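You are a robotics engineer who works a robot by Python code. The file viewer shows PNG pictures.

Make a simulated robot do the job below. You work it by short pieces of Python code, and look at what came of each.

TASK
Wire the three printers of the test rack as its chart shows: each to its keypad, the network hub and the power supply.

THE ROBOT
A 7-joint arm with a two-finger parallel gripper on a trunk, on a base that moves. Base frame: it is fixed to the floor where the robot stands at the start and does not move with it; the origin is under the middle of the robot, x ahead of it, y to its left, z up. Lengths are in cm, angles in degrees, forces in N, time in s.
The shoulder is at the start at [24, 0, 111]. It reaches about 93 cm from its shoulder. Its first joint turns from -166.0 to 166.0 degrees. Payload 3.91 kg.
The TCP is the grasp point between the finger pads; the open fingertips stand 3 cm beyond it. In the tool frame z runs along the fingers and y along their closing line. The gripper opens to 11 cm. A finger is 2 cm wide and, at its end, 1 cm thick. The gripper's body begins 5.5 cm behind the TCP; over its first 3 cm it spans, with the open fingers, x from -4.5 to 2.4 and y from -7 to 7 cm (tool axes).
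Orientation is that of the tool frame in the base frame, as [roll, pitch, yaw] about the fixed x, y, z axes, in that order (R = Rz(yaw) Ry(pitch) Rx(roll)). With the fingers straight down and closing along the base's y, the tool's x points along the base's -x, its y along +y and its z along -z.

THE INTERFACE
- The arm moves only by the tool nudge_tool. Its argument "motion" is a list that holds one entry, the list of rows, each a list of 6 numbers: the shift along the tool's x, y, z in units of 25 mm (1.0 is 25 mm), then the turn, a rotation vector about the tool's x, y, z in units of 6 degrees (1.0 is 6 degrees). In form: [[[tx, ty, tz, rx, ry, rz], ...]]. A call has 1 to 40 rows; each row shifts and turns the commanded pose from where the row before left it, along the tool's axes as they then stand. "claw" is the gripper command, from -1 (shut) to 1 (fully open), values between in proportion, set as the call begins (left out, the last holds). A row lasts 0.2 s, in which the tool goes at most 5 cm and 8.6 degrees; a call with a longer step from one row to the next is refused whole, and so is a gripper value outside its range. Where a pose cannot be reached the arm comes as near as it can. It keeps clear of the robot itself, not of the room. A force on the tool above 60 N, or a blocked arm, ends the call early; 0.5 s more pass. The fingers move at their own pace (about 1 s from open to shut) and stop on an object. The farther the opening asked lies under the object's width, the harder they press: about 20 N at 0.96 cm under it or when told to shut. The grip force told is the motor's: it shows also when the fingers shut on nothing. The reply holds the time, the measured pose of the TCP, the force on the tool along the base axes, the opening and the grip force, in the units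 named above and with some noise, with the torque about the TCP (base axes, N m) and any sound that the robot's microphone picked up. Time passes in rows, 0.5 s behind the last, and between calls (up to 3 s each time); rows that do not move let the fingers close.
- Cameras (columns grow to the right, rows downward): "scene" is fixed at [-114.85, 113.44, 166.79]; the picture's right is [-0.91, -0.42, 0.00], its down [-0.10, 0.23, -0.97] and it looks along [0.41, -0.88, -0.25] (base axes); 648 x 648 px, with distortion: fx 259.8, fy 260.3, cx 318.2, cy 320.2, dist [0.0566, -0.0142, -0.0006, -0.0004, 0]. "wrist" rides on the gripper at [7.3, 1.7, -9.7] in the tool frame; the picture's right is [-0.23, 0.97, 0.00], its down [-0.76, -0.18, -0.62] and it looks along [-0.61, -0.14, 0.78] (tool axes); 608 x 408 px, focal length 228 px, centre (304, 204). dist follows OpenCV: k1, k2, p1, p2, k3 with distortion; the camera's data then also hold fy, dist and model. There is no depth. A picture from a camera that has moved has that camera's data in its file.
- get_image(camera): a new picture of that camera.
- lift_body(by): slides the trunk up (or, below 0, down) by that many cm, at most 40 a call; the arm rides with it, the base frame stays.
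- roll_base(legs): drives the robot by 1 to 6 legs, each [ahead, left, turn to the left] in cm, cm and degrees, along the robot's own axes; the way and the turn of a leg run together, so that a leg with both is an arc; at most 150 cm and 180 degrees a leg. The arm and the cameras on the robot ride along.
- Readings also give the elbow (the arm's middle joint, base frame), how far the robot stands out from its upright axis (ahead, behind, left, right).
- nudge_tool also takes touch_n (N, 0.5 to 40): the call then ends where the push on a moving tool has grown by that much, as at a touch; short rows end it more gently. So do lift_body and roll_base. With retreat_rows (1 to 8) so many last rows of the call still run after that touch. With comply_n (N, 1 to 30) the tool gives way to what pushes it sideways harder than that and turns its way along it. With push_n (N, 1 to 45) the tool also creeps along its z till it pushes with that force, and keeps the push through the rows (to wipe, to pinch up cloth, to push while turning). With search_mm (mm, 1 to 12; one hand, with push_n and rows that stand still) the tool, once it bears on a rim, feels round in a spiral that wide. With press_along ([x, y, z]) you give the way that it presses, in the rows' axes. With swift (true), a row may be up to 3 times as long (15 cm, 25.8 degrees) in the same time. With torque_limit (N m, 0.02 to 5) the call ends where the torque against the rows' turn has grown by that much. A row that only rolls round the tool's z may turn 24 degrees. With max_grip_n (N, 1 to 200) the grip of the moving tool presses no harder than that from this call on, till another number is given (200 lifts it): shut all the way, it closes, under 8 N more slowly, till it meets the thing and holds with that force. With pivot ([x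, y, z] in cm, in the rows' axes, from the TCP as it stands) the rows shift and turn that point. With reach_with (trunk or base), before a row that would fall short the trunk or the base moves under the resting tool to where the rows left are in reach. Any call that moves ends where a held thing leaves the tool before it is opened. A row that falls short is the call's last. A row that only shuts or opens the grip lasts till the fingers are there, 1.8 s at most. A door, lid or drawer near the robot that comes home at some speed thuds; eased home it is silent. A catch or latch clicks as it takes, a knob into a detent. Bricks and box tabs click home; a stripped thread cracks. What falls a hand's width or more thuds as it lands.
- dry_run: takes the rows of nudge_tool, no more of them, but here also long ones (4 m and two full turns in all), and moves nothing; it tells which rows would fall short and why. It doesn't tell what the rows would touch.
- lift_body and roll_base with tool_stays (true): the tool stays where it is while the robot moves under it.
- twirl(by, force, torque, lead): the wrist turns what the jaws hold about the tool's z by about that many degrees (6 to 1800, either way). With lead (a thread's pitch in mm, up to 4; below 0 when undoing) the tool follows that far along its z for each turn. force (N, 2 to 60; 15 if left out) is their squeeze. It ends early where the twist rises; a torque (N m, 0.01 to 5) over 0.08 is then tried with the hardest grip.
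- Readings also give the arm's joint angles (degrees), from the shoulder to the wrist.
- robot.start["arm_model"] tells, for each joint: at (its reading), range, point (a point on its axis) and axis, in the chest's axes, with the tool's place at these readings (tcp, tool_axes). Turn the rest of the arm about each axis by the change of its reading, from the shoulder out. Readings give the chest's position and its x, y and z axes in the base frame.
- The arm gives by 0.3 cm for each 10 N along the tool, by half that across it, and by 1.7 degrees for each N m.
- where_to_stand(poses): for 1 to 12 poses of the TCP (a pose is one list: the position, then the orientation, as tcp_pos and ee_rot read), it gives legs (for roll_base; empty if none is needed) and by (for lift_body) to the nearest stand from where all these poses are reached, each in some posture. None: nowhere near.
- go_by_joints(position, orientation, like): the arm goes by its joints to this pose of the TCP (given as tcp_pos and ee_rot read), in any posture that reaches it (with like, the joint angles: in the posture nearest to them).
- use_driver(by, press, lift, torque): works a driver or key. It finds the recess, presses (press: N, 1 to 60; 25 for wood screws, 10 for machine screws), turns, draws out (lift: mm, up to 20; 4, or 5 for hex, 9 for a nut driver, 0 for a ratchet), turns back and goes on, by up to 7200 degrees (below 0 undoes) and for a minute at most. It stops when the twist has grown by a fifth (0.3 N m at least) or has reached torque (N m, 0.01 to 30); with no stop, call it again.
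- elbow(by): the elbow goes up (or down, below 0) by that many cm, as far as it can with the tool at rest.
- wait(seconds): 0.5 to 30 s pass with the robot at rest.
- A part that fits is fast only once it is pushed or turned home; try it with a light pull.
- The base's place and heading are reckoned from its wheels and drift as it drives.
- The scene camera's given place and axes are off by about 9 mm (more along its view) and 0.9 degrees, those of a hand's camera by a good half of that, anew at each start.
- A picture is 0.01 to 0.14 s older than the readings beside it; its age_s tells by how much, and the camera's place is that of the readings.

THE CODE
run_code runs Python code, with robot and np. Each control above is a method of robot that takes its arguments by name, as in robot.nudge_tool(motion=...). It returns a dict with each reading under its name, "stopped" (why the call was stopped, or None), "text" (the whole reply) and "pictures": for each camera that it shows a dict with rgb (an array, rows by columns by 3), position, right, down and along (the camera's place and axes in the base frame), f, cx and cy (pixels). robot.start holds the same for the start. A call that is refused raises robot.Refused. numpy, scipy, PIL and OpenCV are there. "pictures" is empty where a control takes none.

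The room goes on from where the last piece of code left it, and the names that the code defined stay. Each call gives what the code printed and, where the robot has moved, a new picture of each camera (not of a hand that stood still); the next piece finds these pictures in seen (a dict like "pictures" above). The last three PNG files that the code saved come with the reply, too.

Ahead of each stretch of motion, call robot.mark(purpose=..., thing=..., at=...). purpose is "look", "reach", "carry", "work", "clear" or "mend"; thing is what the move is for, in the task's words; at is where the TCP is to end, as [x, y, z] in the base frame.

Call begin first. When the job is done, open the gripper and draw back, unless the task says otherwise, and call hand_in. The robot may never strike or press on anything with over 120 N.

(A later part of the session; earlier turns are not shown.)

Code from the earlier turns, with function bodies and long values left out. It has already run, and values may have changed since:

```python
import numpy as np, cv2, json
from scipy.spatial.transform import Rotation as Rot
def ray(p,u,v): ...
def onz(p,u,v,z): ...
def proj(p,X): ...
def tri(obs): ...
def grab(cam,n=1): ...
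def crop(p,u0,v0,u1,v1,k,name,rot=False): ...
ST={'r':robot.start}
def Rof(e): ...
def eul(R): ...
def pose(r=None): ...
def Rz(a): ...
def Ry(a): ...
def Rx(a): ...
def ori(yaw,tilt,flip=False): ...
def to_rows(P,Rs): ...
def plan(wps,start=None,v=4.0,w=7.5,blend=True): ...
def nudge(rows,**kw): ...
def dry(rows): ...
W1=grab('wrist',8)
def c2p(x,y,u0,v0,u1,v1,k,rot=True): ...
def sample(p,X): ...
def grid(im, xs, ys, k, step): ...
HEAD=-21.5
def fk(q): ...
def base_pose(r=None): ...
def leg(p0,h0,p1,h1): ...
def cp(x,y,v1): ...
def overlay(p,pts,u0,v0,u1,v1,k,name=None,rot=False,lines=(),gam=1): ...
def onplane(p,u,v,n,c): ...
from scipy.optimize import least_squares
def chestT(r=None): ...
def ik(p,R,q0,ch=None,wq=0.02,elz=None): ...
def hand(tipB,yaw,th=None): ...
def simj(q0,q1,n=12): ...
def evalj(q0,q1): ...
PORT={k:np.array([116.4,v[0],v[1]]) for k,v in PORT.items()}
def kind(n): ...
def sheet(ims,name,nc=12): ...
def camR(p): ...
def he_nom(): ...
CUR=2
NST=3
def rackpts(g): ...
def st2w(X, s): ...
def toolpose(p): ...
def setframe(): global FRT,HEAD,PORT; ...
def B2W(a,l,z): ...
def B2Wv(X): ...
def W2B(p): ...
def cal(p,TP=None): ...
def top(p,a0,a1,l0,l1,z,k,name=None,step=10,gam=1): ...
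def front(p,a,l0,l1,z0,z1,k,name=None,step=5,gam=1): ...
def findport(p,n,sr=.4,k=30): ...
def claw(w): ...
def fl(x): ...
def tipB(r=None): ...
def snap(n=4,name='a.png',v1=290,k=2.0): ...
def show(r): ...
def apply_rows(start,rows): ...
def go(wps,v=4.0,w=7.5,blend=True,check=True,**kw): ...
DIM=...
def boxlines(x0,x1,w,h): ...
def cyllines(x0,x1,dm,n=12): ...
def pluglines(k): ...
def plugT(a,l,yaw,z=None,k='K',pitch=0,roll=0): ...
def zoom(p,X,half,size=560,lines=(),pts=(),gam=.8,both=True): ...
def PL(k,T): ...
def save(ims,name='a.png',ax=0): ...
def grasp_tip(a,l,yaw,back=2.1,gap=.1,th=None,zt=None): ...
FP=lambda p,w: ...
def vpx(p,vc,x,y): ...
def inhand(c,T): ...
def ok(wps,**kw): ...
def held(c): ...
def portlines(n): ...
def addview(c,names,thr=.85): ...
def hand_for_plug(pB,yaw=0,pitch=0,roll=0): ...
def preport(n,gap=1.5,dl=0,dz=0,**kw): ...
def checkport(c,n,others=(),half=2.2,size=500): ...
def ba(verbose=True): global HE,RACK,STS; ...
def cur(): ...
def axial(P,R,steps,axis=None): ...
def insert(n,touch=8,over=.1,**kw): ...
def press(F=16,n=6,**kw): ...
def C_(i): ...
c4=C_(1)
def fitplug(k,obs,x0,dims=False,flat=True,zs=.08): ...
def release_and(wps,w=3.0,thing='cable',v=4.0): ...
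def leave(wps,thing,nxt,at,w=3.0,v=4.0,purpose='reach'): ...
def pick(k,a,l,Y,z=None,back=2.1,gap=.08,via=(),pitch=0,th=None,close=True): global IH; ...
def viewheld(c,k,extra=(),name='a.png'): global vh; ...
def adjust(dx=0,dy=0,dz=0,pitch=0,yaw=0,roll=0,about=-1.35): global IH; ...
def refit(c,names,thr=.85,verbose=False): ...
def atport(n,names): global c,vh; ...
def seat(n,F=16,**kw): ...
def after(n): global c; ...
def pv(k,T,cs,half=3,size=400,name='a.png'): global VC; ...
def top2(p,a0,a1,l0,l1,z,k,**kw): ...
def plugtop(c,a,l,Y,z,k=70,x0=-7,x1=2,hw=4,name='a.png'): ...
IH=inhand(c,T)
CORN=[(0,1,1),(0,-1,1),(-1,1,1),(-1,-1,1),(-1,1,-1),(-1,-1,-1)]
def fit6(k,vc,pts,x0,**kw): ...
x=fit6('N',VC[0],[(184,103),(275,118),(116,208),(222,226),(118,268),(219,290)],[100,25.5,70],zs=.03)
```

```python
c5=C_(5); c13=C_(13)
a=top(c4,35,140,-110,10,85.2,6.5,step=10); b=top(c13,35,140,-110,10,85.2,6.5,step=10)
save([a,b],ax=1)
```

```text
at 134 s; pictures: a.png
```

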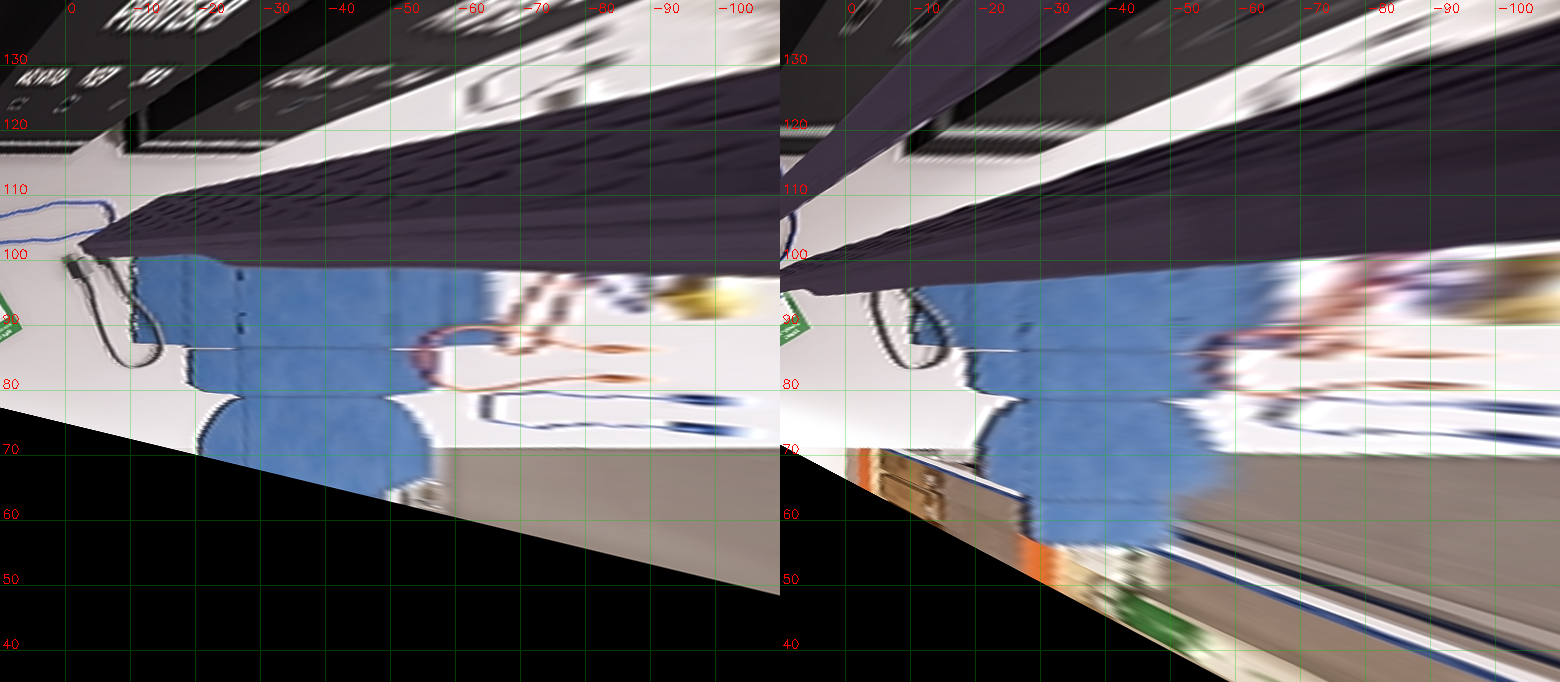

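```python
Y=24; gt=grasp_tip(100.0,-0.9,Y)
r=leave([hand((105,12,105),10),hand((99,0,96),Y),hand(gt+[0,0,6],Y)],'network cable of printer A','keypad cable of printer B',hand(gt,Y)[0],w=2.9)
c=snap(); pv('K',plugT(100,-.9,Y,k='K'),[c],name='b.png')
```

```text
t 137.6 tip [99.61 -1.45 91.61] yaw 24.1 tilt 38.7 roll -0.4 Fb [ 0.32  0.01 -0.6 ] T [0.0, -0.03, -0.01] w 2.93 gf 0.1
   q [-37.0, 103.6, 98.2, 128.5, -60.8, -92.6, -118.2] elbow [ 82.6   27.71 119.05]
view 35
at 138 s; pictures: scene, wrist, a.png, b.png
```

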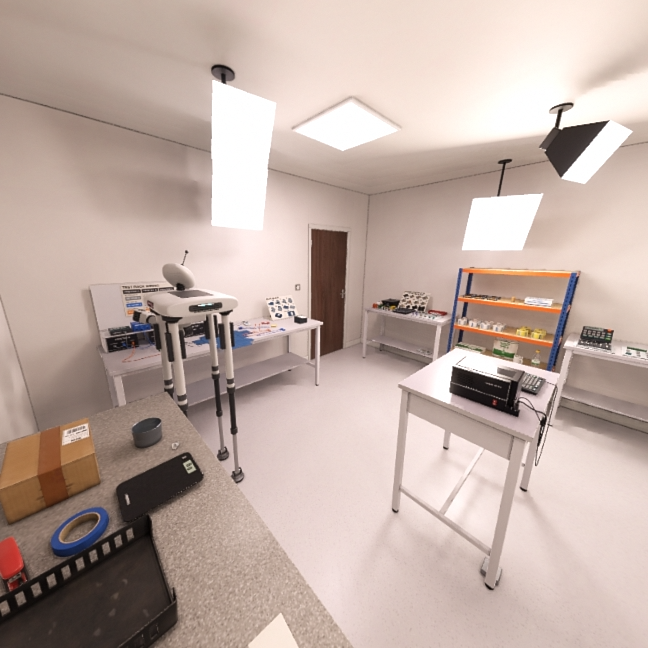

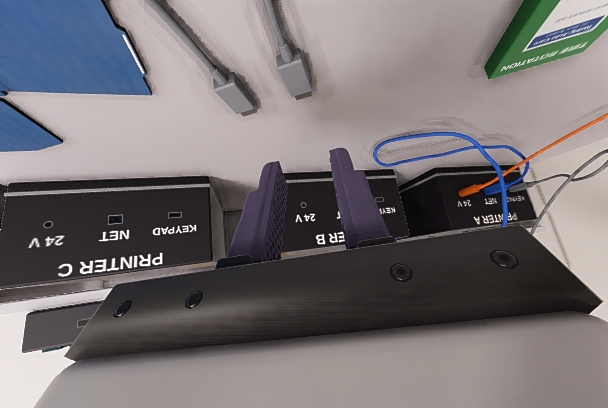

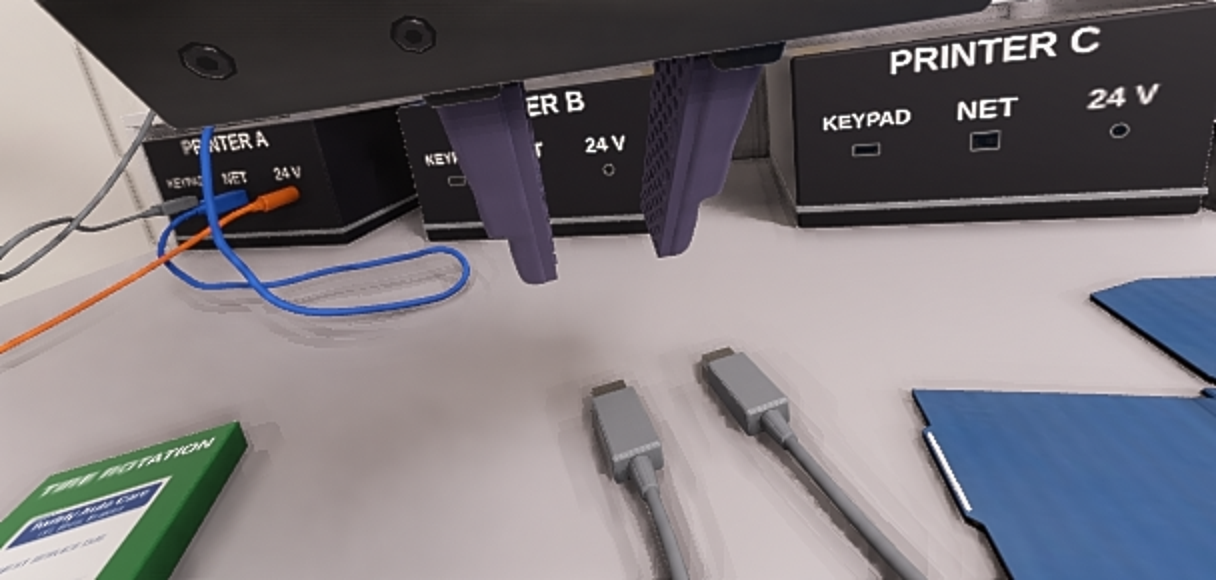

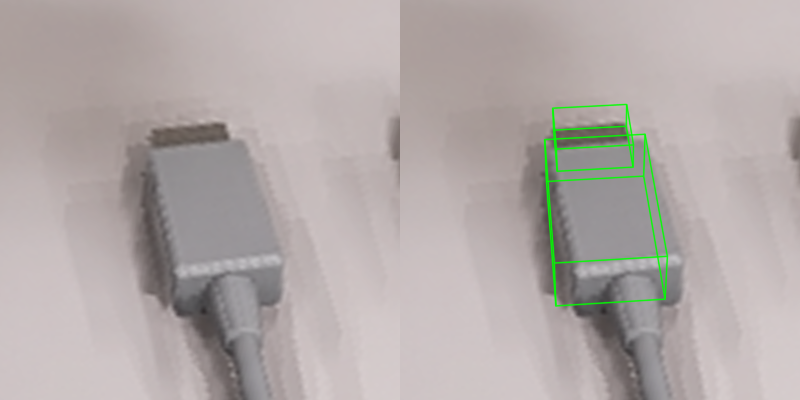

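```python
ims=addview(c,['BK','BP','CK','CN','CP'])
x=fit6('K',VC[0],[(147,146),(245,139),(174,270),(284,262),(176,316),(281,305)],[100,-1,28],zs=.03)
r=pick('K',x[0],x[1],x[2],gap=.08)
```

```text
BK [ 0.   -0.2  -0.13] 0.56; BP [ 0.   -0.17 -0.13] 0.89; CK [ 0.   -0.17 -0.13] 0.96; CN [ 0.   -0.17 -0.13] 0.94; CP [ 0.   -0.2  -0.13] 0.92; 
fit [99.86 -0.99 28.53 -0.   -0.02  0.07  2.7   1.55  0.85] rms 0.5193379166323557
t 140.6 tip [98.59 -1.65 85.71] yaw 28.3 tilt 37.8 roll 0.5 Fb [0.74 1.14 0.3 ] T [0.0, 0.0, 0.01] w 2.93 gf 0.0
   q [-32.7, 99.5, 105.5, 126.6, -57.1, -93.7, -125.5] elbow [ 84.25  25.53 115.53]
t 141.3 tip [98.6  -1.65 85.71] yaw 28.3 tilt 37.9 roll 0.4 Fb [ 0.11 -0.28  0.3 ] T [0.0, 0.0, 0.02] w 1.51 gf 20.3
   q [-32.7, 99.5, 105.5, 126.6, -57.1, -93.7, -125.5] elbow [ 84.25  25.53 115.53]
    mean force: [0.21, -0.01, 0.04]
view 36
IH [-0.97  0.    4.08]
at 141 s; pictures: scene, wrist, a.png
```

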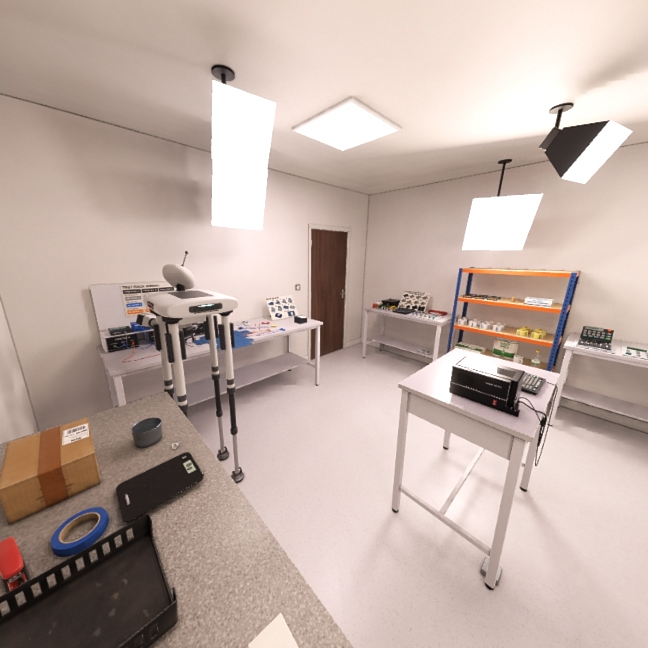

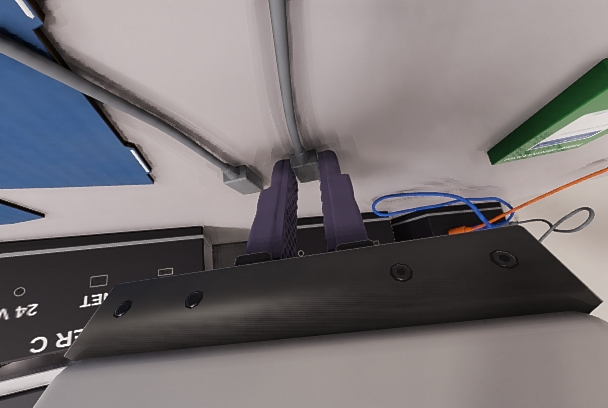

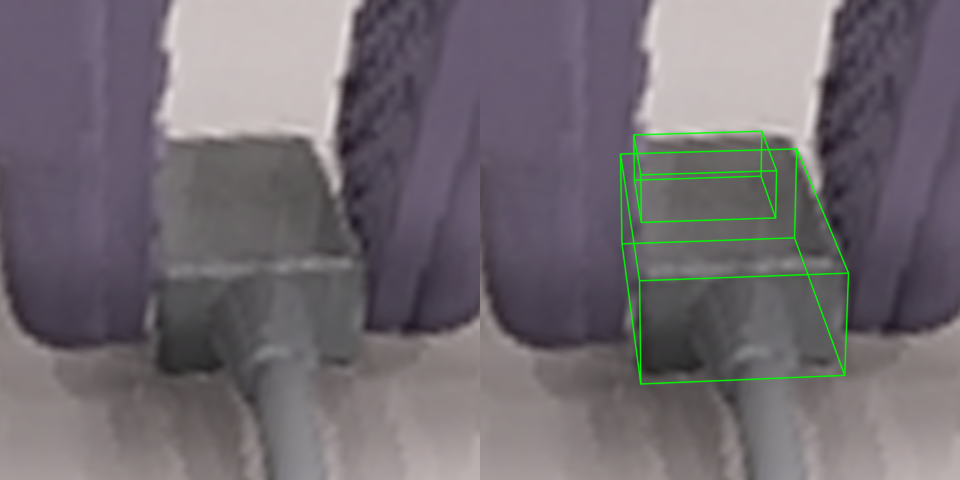

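```python
adjust(dx=.12,dy=.04,dz=.075)
robot.mark(purpose='carry',thing='keypad cable to printer B, KEYPAD port',at=fl(hand_for_plug(PORT['BK'])[0]))
r=go([hand((100,0,91),28),hand((106,10,92),15),preport('BK',3.5,-.5,.8,yaw=3),preport('BK')],v=3)
atport('BK',['BN','BP','CK'])
```

```text
t 143.9 tip [112.12  14.87  90.09] yaw 0.3 tilt 38.1 roll 0.1 Fb [-0.35  0.08 -0.3 ] T [-0.03, 0.02, -0.03] w 1.51 gf 20.0
   q [-62.0, 102.5, 101.2, 113.1, -62.0, -53.8, -65.5] elbow [ 72.35  38.97 117.69]
view 37
BN [0.07 0.07] 0.92; BP [0.07 0.03] 0.97; CK [-0.07  0.  ] 0.94; 
pose shift [ 0.02 -0.09 -0.06] res 0.20767183426440283
plug tip - port [-1.68  0.02 -0.06] axis [57.3   0.39  0.17]
at 144 s; pictures: scene, wrist, a.png
```

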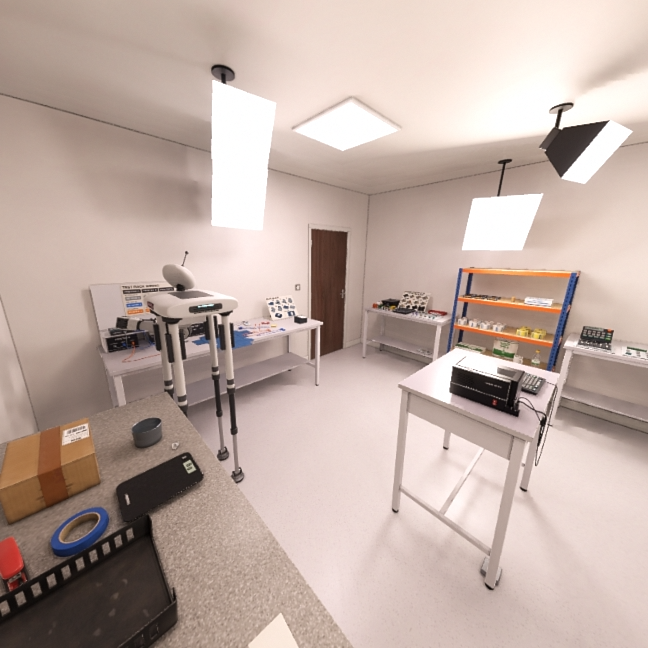

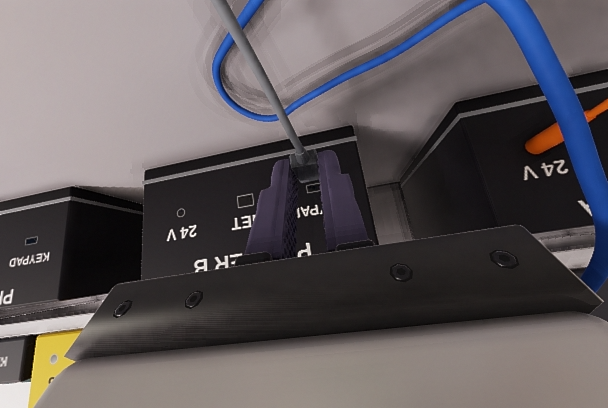

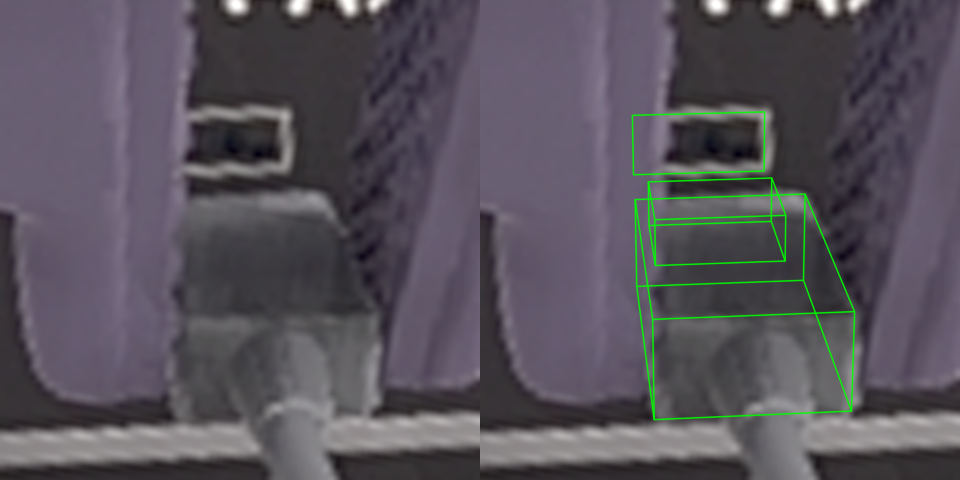

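```python
robot.mark(purpose='work',thing='keypad cable into printer B, KEYPAD port',at=fl(hand_for_plug(PORT['BK'])[0]))
print(seat('BK',dz=.02,dl=-.02)); after('BK')
```

```text
t 146.9 tip [114.19  14.97  90.1 ] yaw -0.1 tilt 37.0 roll -0.4 Fb [-2.19  0.12 -0.4 ] T [0.03, 0.04, 0.04] w 1.51 gf 20.4
   q [-60.0, 101.6, 100.9, 108.4, -65.1, -53.4, -61.4] elbow [ 73.19  38.12 117.01]
    stopped in row 12: the force on the tool changed by as much as was asked; the commanded pose now lies on the row's line, as far along as the tool got
body front - port [-0.71  0.2  -0.06]
t 148.4 tip [114.65  14.87  90.19] yaw -0.2 tilt 37.5 roll -0.5 Fb [-10.47  -0.93   1.7 ] T [0.05, 0.2, -0.03] w 1.51 gf 19.6
   q [-59.3, 101.3, 100.8, 107.4, -64.9, -53.4, -61.0] elbow [ 73.69  37.87 116.79]
    mean force: [-7.68, 2.9, 0.97]
body front - port [-0.25  0.09  0.04]
False
view 38
at 148 s; pictures: scene, wrist, a.png
```

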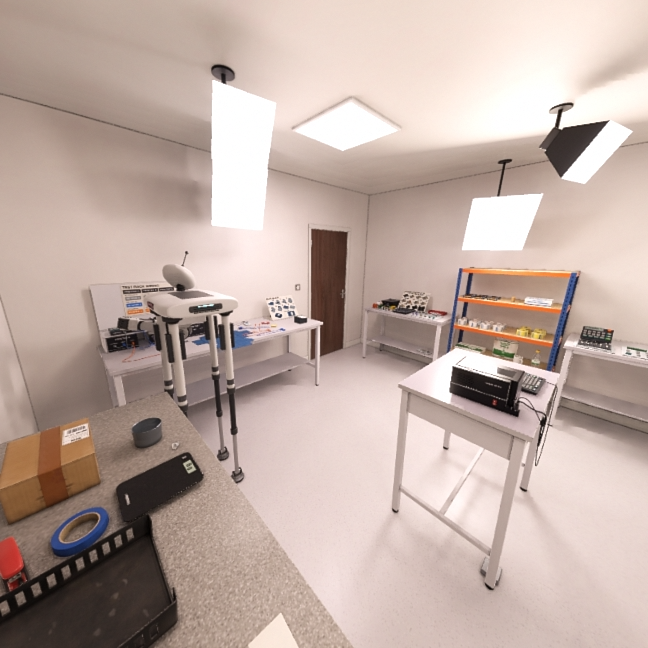

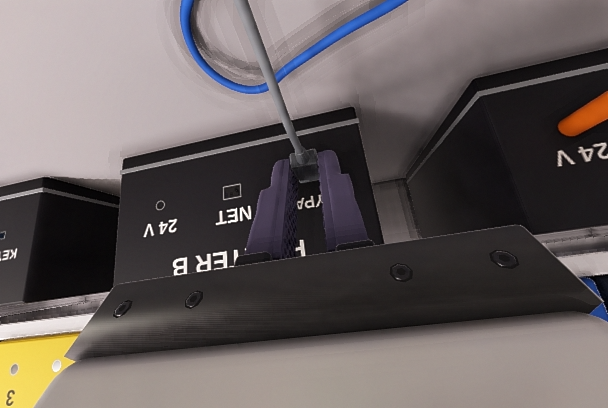

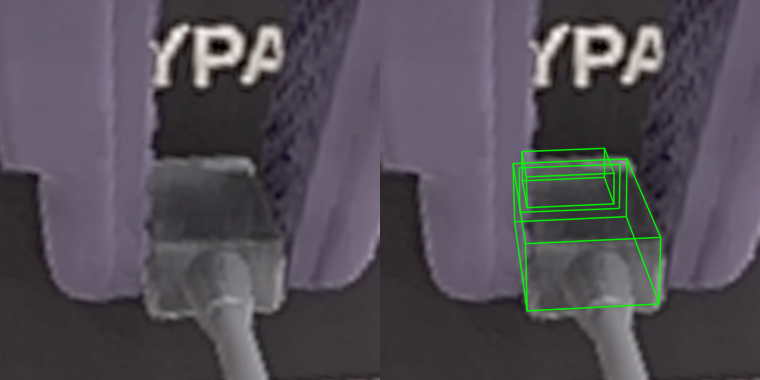

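```python
r=press(16,5); P,R=pose(); print('body front - port',W2B(P+R@IH[0])-PORT['BK']); after('BK')
def seat(n,F=16,**kw):
    k=kind(n); r=insert(n,**kw); P,R=pose(); d=W2B(P+R@IH[0])-PORT[n]
    if d[0]<-DIM[k]['l']+.3: print('NOT ENTERED'); return False
    if 'snap' in r['text']: return True
    r=press(F,8 if d[0]<-.55 else 6); P,R=pose(); print('body front - port',W2B(P+R@IH[0])-PORT[n]); return 'snap' in r['text']
```

```text
t 149.6 tip [114.9   14.71  90.14] yaw -0.2 tilt 37.3 roll -0.5 Fb [-13.66  -0.98   2.3 ] T [0.07, 0.25, -0.04] w 1.51 gf 19.6
   q [-58.8, 101.1, 100.8, 106.4, -65.4, -53.4, -60.4] elbow [ 73.87  37.84 116.61]
    mean force: [-9.35, 3.36, 1.24]
    heard: snap
body front - port [ 0.01 -0.06 -0.01]
view 39
at 150 s; pictures: scene, wrist, a.png
```

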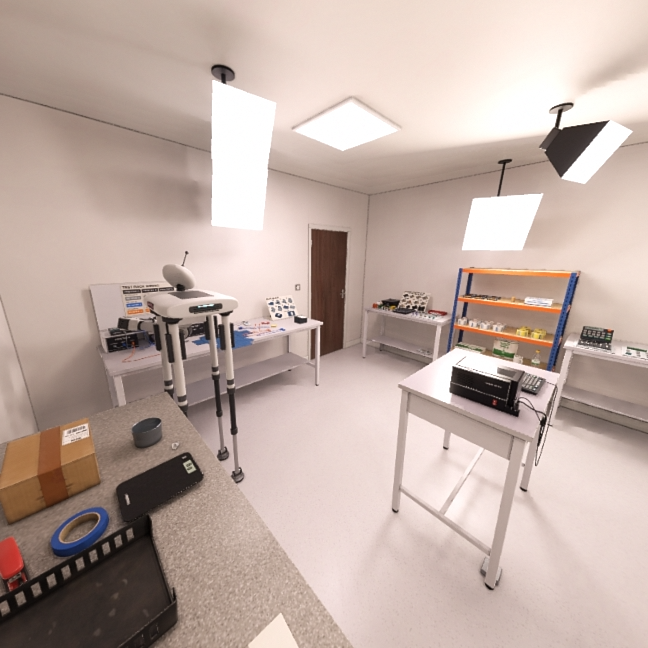

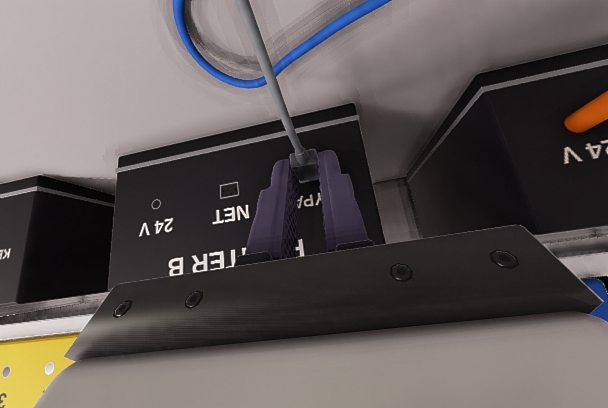

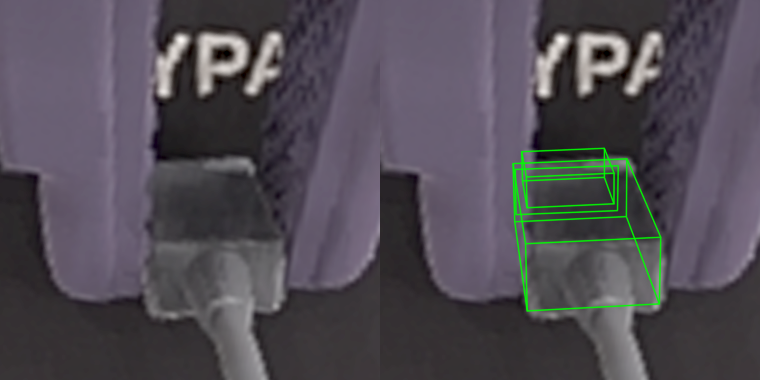

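```python
def drive(pts):
    """pts: bench (a,l,heading) stands"""
    global CUR,NST,STS
    p0,h0=base_pose(); legs=[]
    for a,l,h in pts:
        p1=B2W(a,l,0)[:2]; legs.append(leg(p0,h0,p1,HEAD+h)); p0,h0=p1,HEAD+h
    r=robot.roll_base(legs=legs); ST['r']=r
    STS=np.vstack([STS,STS[CUR]]); CUR=NST; NST+=1; setframe()
    show(r); print('base',W2B(np.r_[base_pose()[0],0])[:2],base_pose()[1]-HEAD); return r
r=leave([hand((106,6,98),-5),hand((98,-17,101),-62,33)],'keypad cable of printer B','power cable of printer B',hand((85,-84,85.7),-90)[0],w=2.8)
c40=snap(name=None)
r=drive([(20,-28,0)])
c=snap(k=2.2)
top(c,65,125,-110,-50,85.3,17,'b.png',step=5);
```

```text
t 154.1 tip [ 98.42 -16.96 100.75] yaw -62.2 tilt 32.7 roll 0.4 Fb [-0.09 -0.04  0.8 ] T [-0.03, -0.03, -0.01] w 2.83 gf 0.0
   q [-39.4, 102.9, 82.4, 116.5, -94.4, -59.7, -19.0] elbow [ 81.8   28.73 119.02]
view 40
t 157.7 tip [ 89.72 -54.57 100.62] yaw -61.5 tilt 32.9 roll 0.4 Fb [-0.47  0.67  0.4 ] T [-0.02, 0.0, 0.0] w 2.83 gf 0.0
   q [-39.5, 102.9, 82.4, 116.5, -94.3, -59.7, -19.1] elbow [ 72.71  -9.05 119.11]
base [ 19.6  -28.65] 0.040780563670690384
view 41
at 158 s; pictures: scene, wrist, a.png, b.png
```

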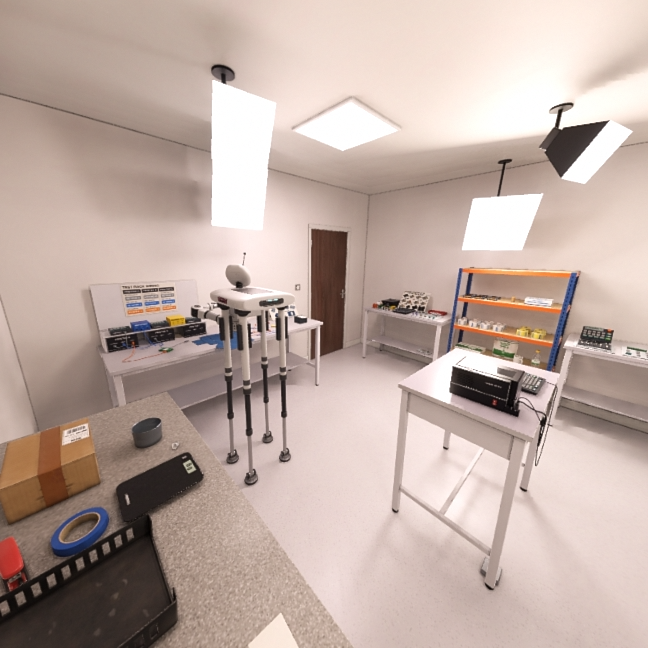

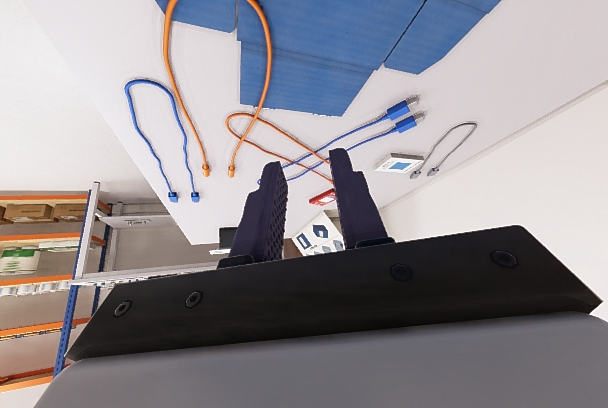

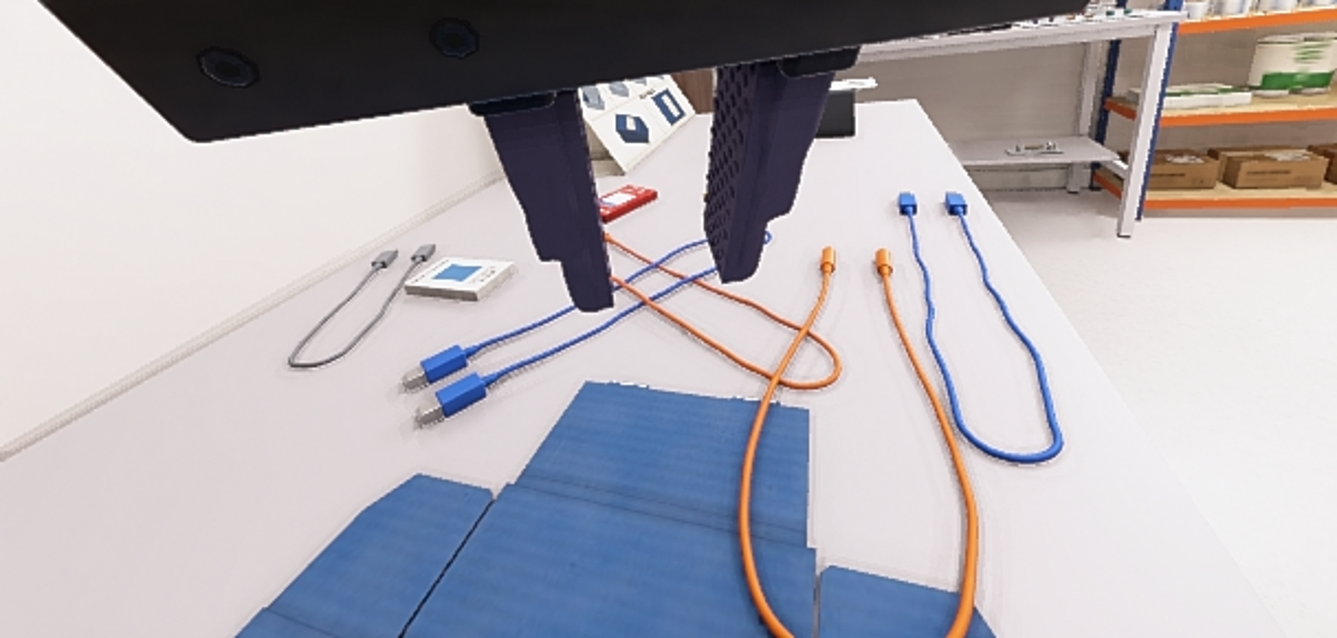

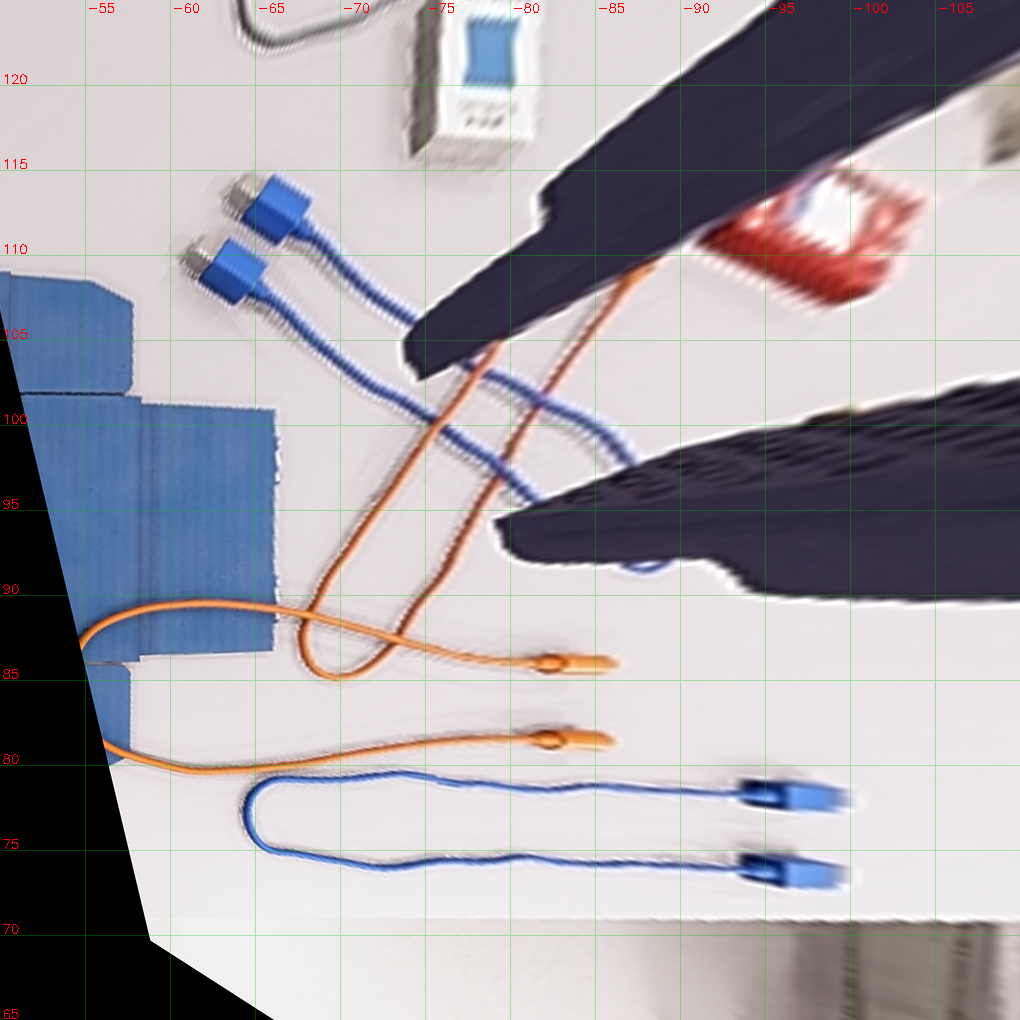

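```python
c41=c
i1,_=zoom(c41,B2W(100,-79,85.3),9,size=600,both=False); save([i1[150:450]],'b.png')
Y=-90; gt=grasp_tip(86,-85.2,Y)
robot.mark(purpose='reach',thing='power cable of printer B',at=fl(hand(gt,Y)[0]))
r=go([hand(gt+[0,0,5.5],Y)])
c=snap(name=None); pv('P',plugT(86,-85.2,Y,k='P'),[c])
```

```text
t 160.2 tip [ 86.08 -84.1   91.33] yaw -90.1 tilt 37.9 roll 0.1 Fb [0.73 0.07 0.4 ] T [-0.02, 0.01, -0.03] w 2.83 gf 0.0
   q [3.2, 88.1, 89.8, 81.4, -92.4, -52.1, 7.0] elbow [ 79.02 -34.23 110.01]
view 42
at 160 s; pictures: scene, wrist, b.png, a.png
```

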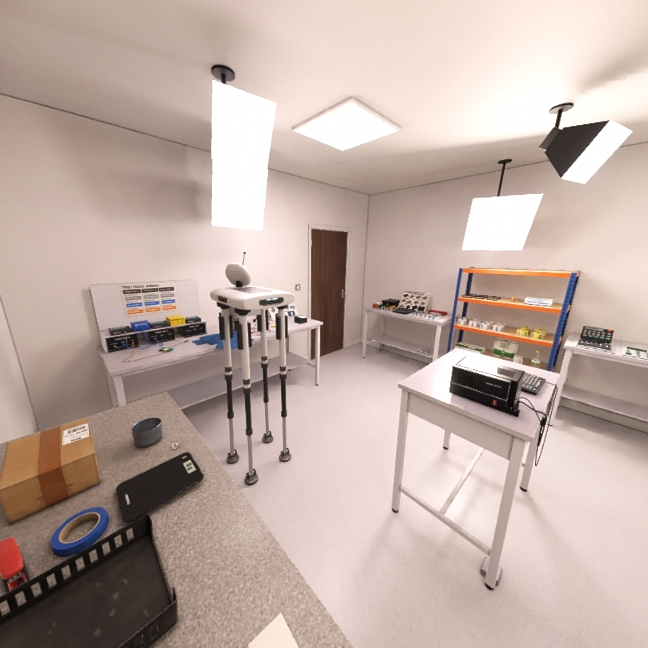

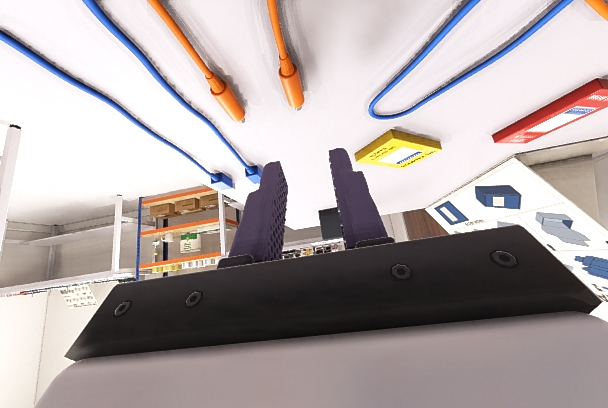

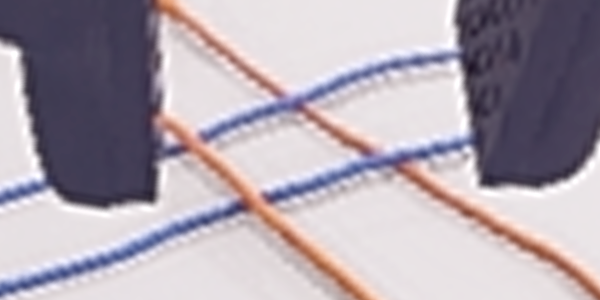

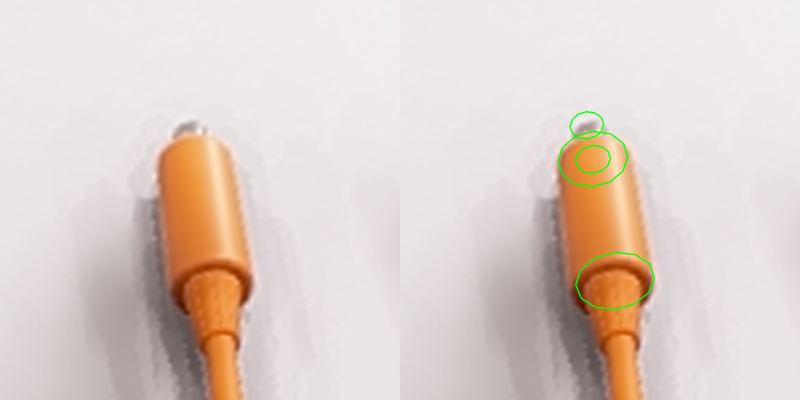

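```python
r=pick('P',85.97,-85.12,-91.3,gap=.06)
```

```text
t 162.9 tip [ 85.85 -83.6   85.84] yaw -91.1 tilt 38.0 roll 0.1 Fb [-0.11 -0.26 -0.7 ] T [0.0, -0.05, 0.01] w 2.83 gf 0.0
   q [2.5, 83.9, 92.8, 81.3, -90.0, -48.6, 9.2] elbow [ 79.13 -33.8  107.09]
t 163.9 tip [ 85.85 -83.6   85.84] yaw -91.1 tilt 38.0 roll 0.1 Fb [-1.05  0.77  0.8 ] T [0.01, 0.0, -0.01] w 1.03 gf 19.5
   q [2.5, 83.8, 92.8, 81.3, -90.0, -48.6, 9.3] elbow [ 79.13 -33.8  107.09]
    mean force: [-0.07, -0.41, 0.09]
view 43
IH [-1.05  0.    4.05]
at 164 s; pictures: scene, wrist, a.png
```

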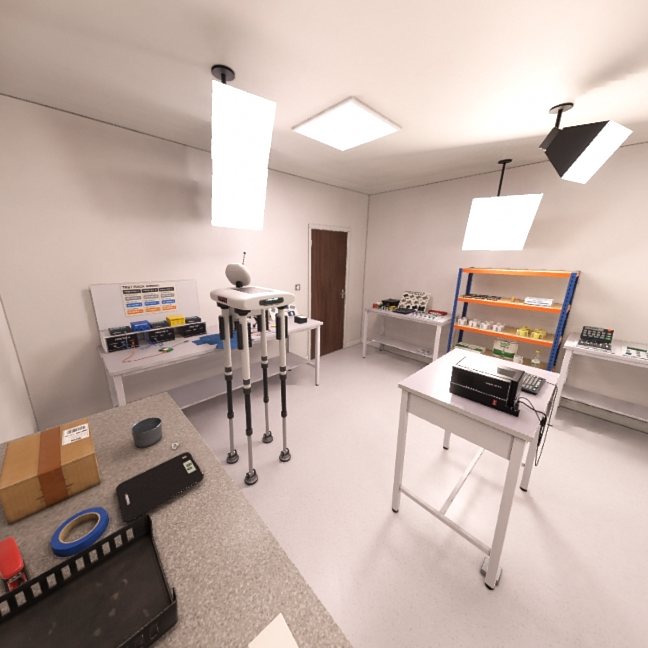

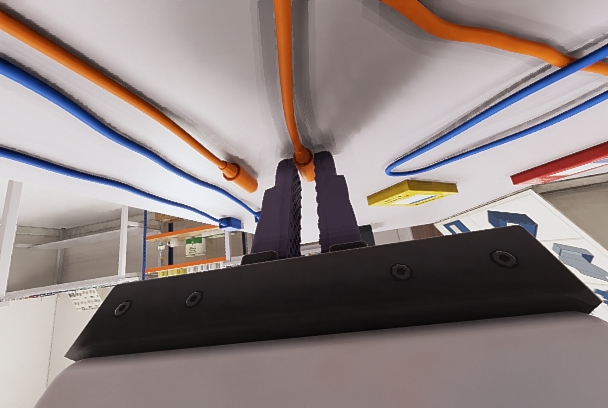

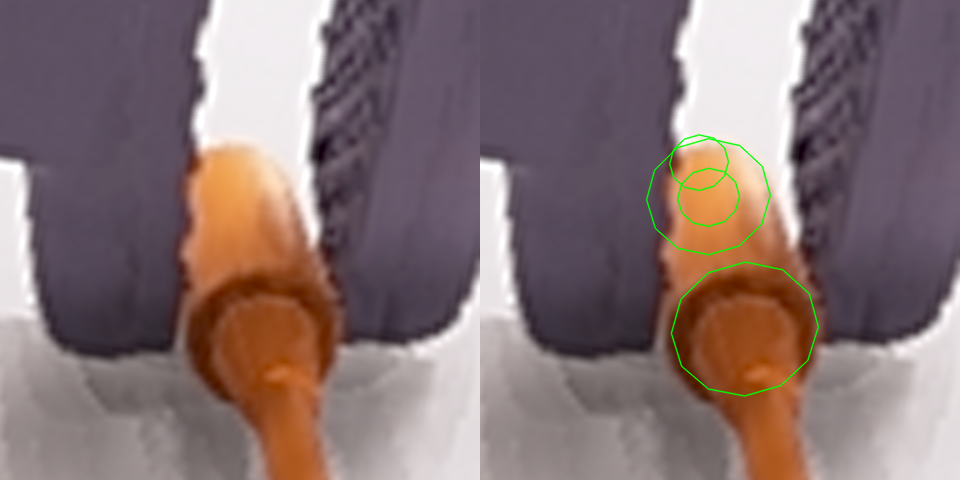

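```python
adjust(dx=-.05,dy=.03,dz=-.04)
robot.mark(purpose='carry',thing='power cable to printer B, 24 V port',at=fl(hand_for_plug(PORT['BP'])[0]))
wps=[hand((86,-82,96),-85),hand((88,-70,116),-45),hand((92,-44,123),-5),hand((104,-22,123),10),hand((109,-6,119),15),hand((109,2,101),8),preport('BP',5,0,3.0)]
print(len(plan(wps,start=cur(),v=4)),ok(wps,v=4)[1])
r=go(wps,v=4)
c=snap(k=2.0)
```

```text
34 every row is in reach
t 171.2 tip [109.17   3.    92.67] yaw -0.1 tilt 37.8 roll 0.2 Fb [-0.47 -0.18 -0.3 ] T [0.01, 0.01, -0.01] w 1.02 gf 19.2
   q [-68.3, 75.6, 71.2, 78.2, -68.1, -67.2, -5.2] elbow [ 59.56   2.89 103.01]
view 44
at 171 s; pictures: scene, wrist, a.png
```

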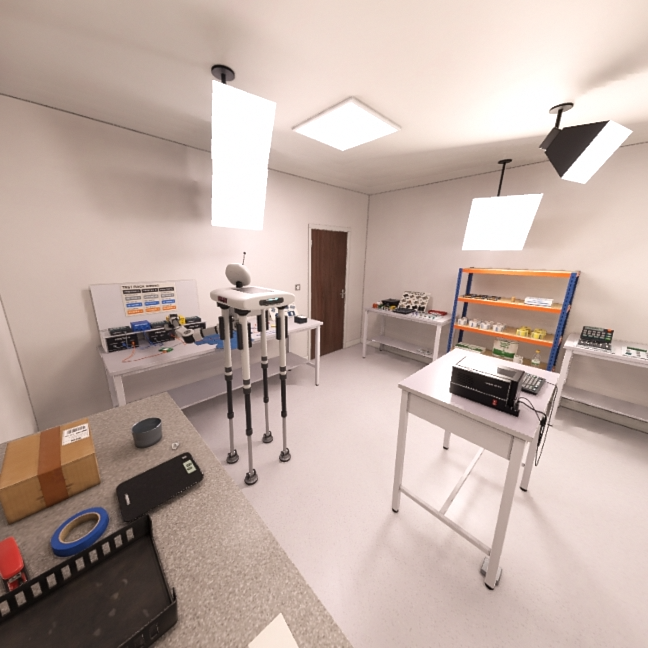

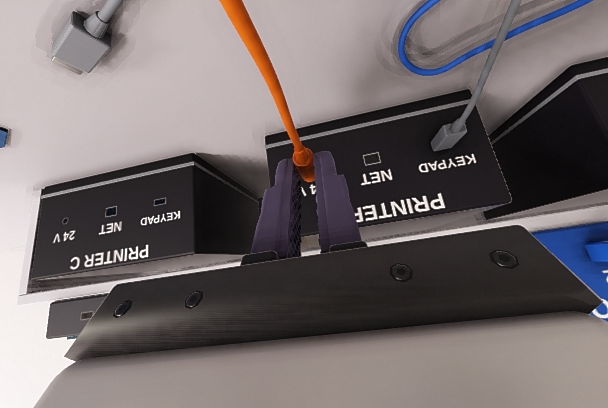

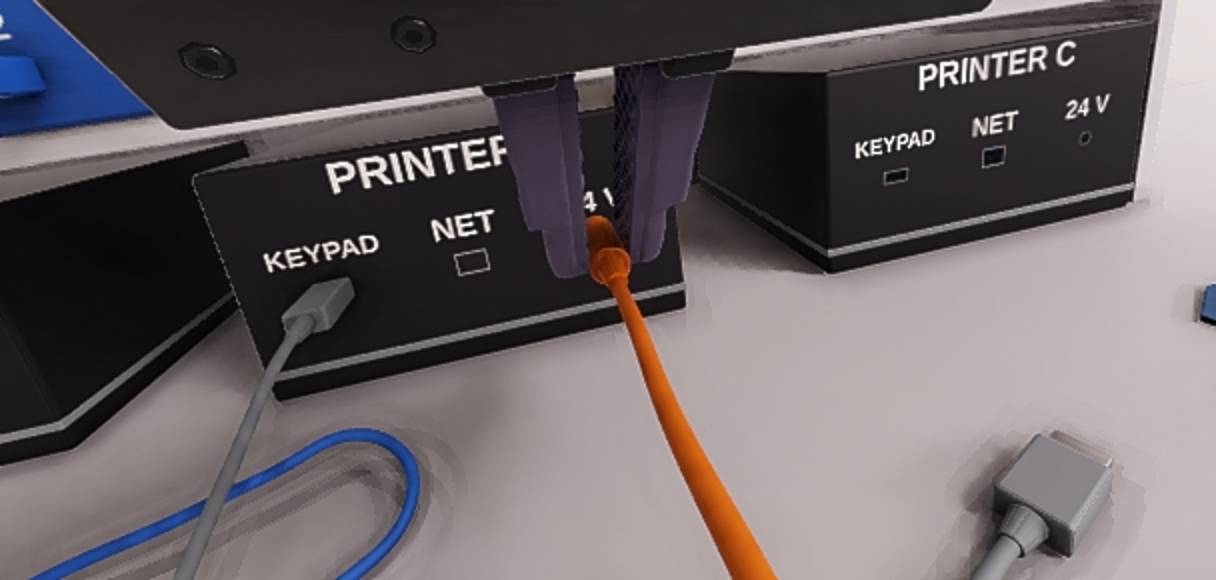

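```python
def relocate(c,names,sr=1.2,thr=.85,show_=True):
    global STS
    raw=c['raw']; P,R=toolpose(raw); s0=STS[CUR].copy()
    for it,(r_,) in enumerate([(sr,),(.35,)]):
        obs=[];ims=[]
        for n in names:
            uv,pb,sc,im=findport(c,n,sr=r_,k=20 if r_>.6 else 30); ims.append(im); print(n,(pb-PORT[n])[1:],round(float(sc),2),end='; ')
            if sc>thr: obs.append((n,uv))
        print()
        def f(x):
            cc=cal(raw,(P+x[:3],R@Rot.from_rotvec(x[3:6],degrees=True).as_matrix()))
            return np.concatenate([(proj(cc,st2w(RACK[n][None],s0+x[6:])[0])-uv)/.25 for n,uv in obs]+[x[:3]/.08,x[3:6]/.12,x[6:]/[1,1,.7]])
        s=least_squares(f,np.zeros(9),loss='soft_l1',f_scale=2); x=s.x
        STS[CUR]=s0+x[6:]; setframe(); raw['fit']=(P+x[:3],R@Rot.from_rotvec(x[3:6],degrees=True).as_matrix()); c=cal(raw,raw['fit'])
    print('frame shift',x[6:],'sd',np.sqrt(np.diag(np.linalg.inv(s.jac.T@s.jac)))[6:],'res',np.abs(f(x)[:-9]*.25).max())
    if show_: sheet(ims,'c.png',len(ims))
    return c
c=relocate(c,['BN','CK','CN','CP'])
S6=grab('scene',8);crop(S6,125,315,235,365,12,'b.png')
Th=held(c); i1,vh=zoom(c,Th[0],2.2,size=400,lines=PL('P',Th),gam=.65); save([i1])
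```

```text
BN [-0.5  -0.05] 0.97; CK [-0.65 -0.1 ] 0.94; CN [-0.7 -0.1] 0.89; CP [-0.8  -0.15] 0.93; 
BN [0. 0.] 0.95; CK [0. 0.] 0.93; CN [0. 0.] 0.9; CP [0. 0.] 0.92; 
frame shift [-0.06 -0.51 -0.2 ] sd [0.11 0.09 0.18] res 0.02293452197338297
at 171 s; pictures: c.png, b.png, a.png
```

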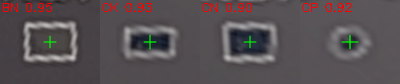

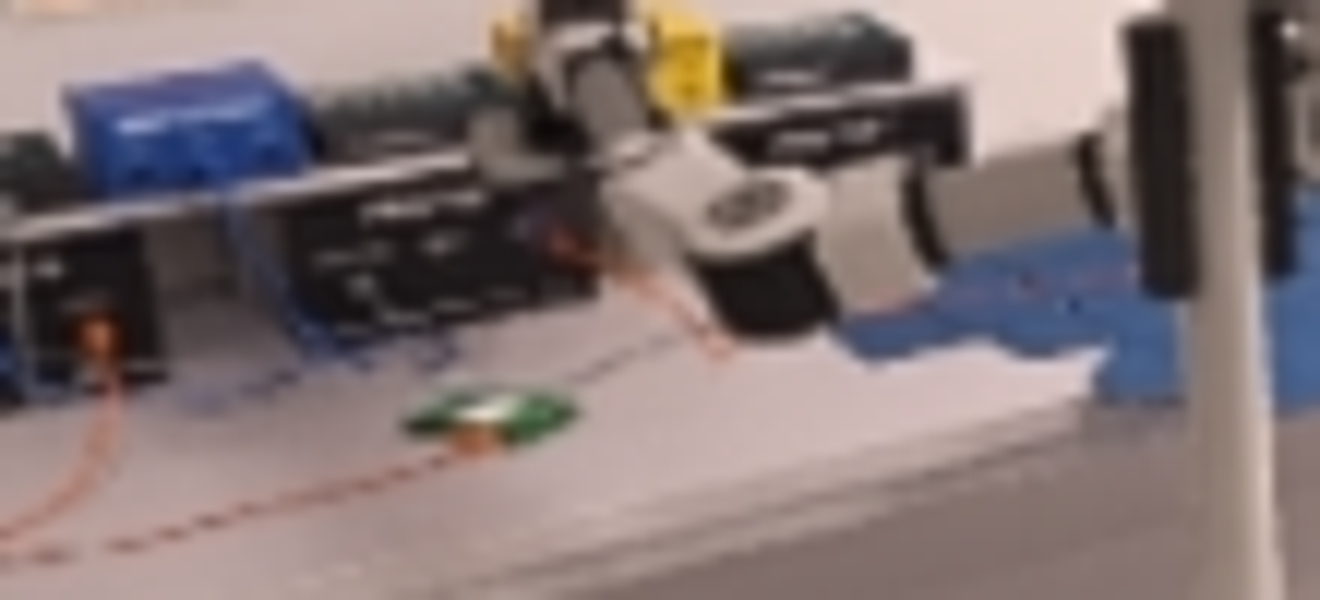

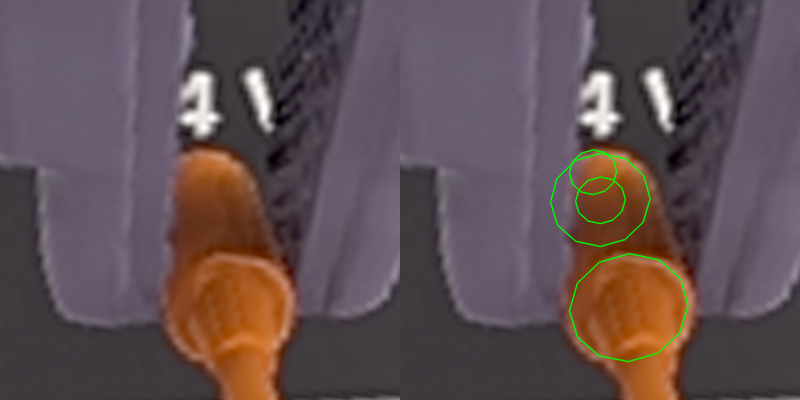

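```python
r=go([preport('BP',2.5,0,.5),preport('BP')],v=2)
atport('BP',['BN','CK','CN','CP'])
```

```text
t 172.4 tip [112.53   2.51  90.44] yaw 0.0 tilt 38.1 roll -0.2 Fb [ 0.25  0.74 -0.2 ] T [0.03, -0.05, -0.01] w 1.03 gf 19.6
   q [-63.1, 75.1, 72.2, 71.3, -67.6, -63.4, -4.1] elbow [ 62.62   1.54 102.85]
view 45
BN [-0.03 -0.03] 0.97; CK [-0.03 -0.03] 0.98; CN [-0.03 -0.03] 0.96; CP [ 0.   -0.03] 0.95; 
pose shift [0.   0.04 0.03] res 0.11917330500676826
plug tip - port [-1.57 -0.27  0.26] axis [57.3   0.07  0.11]
at 172 s; pictures: scene, wrist, a.png
```

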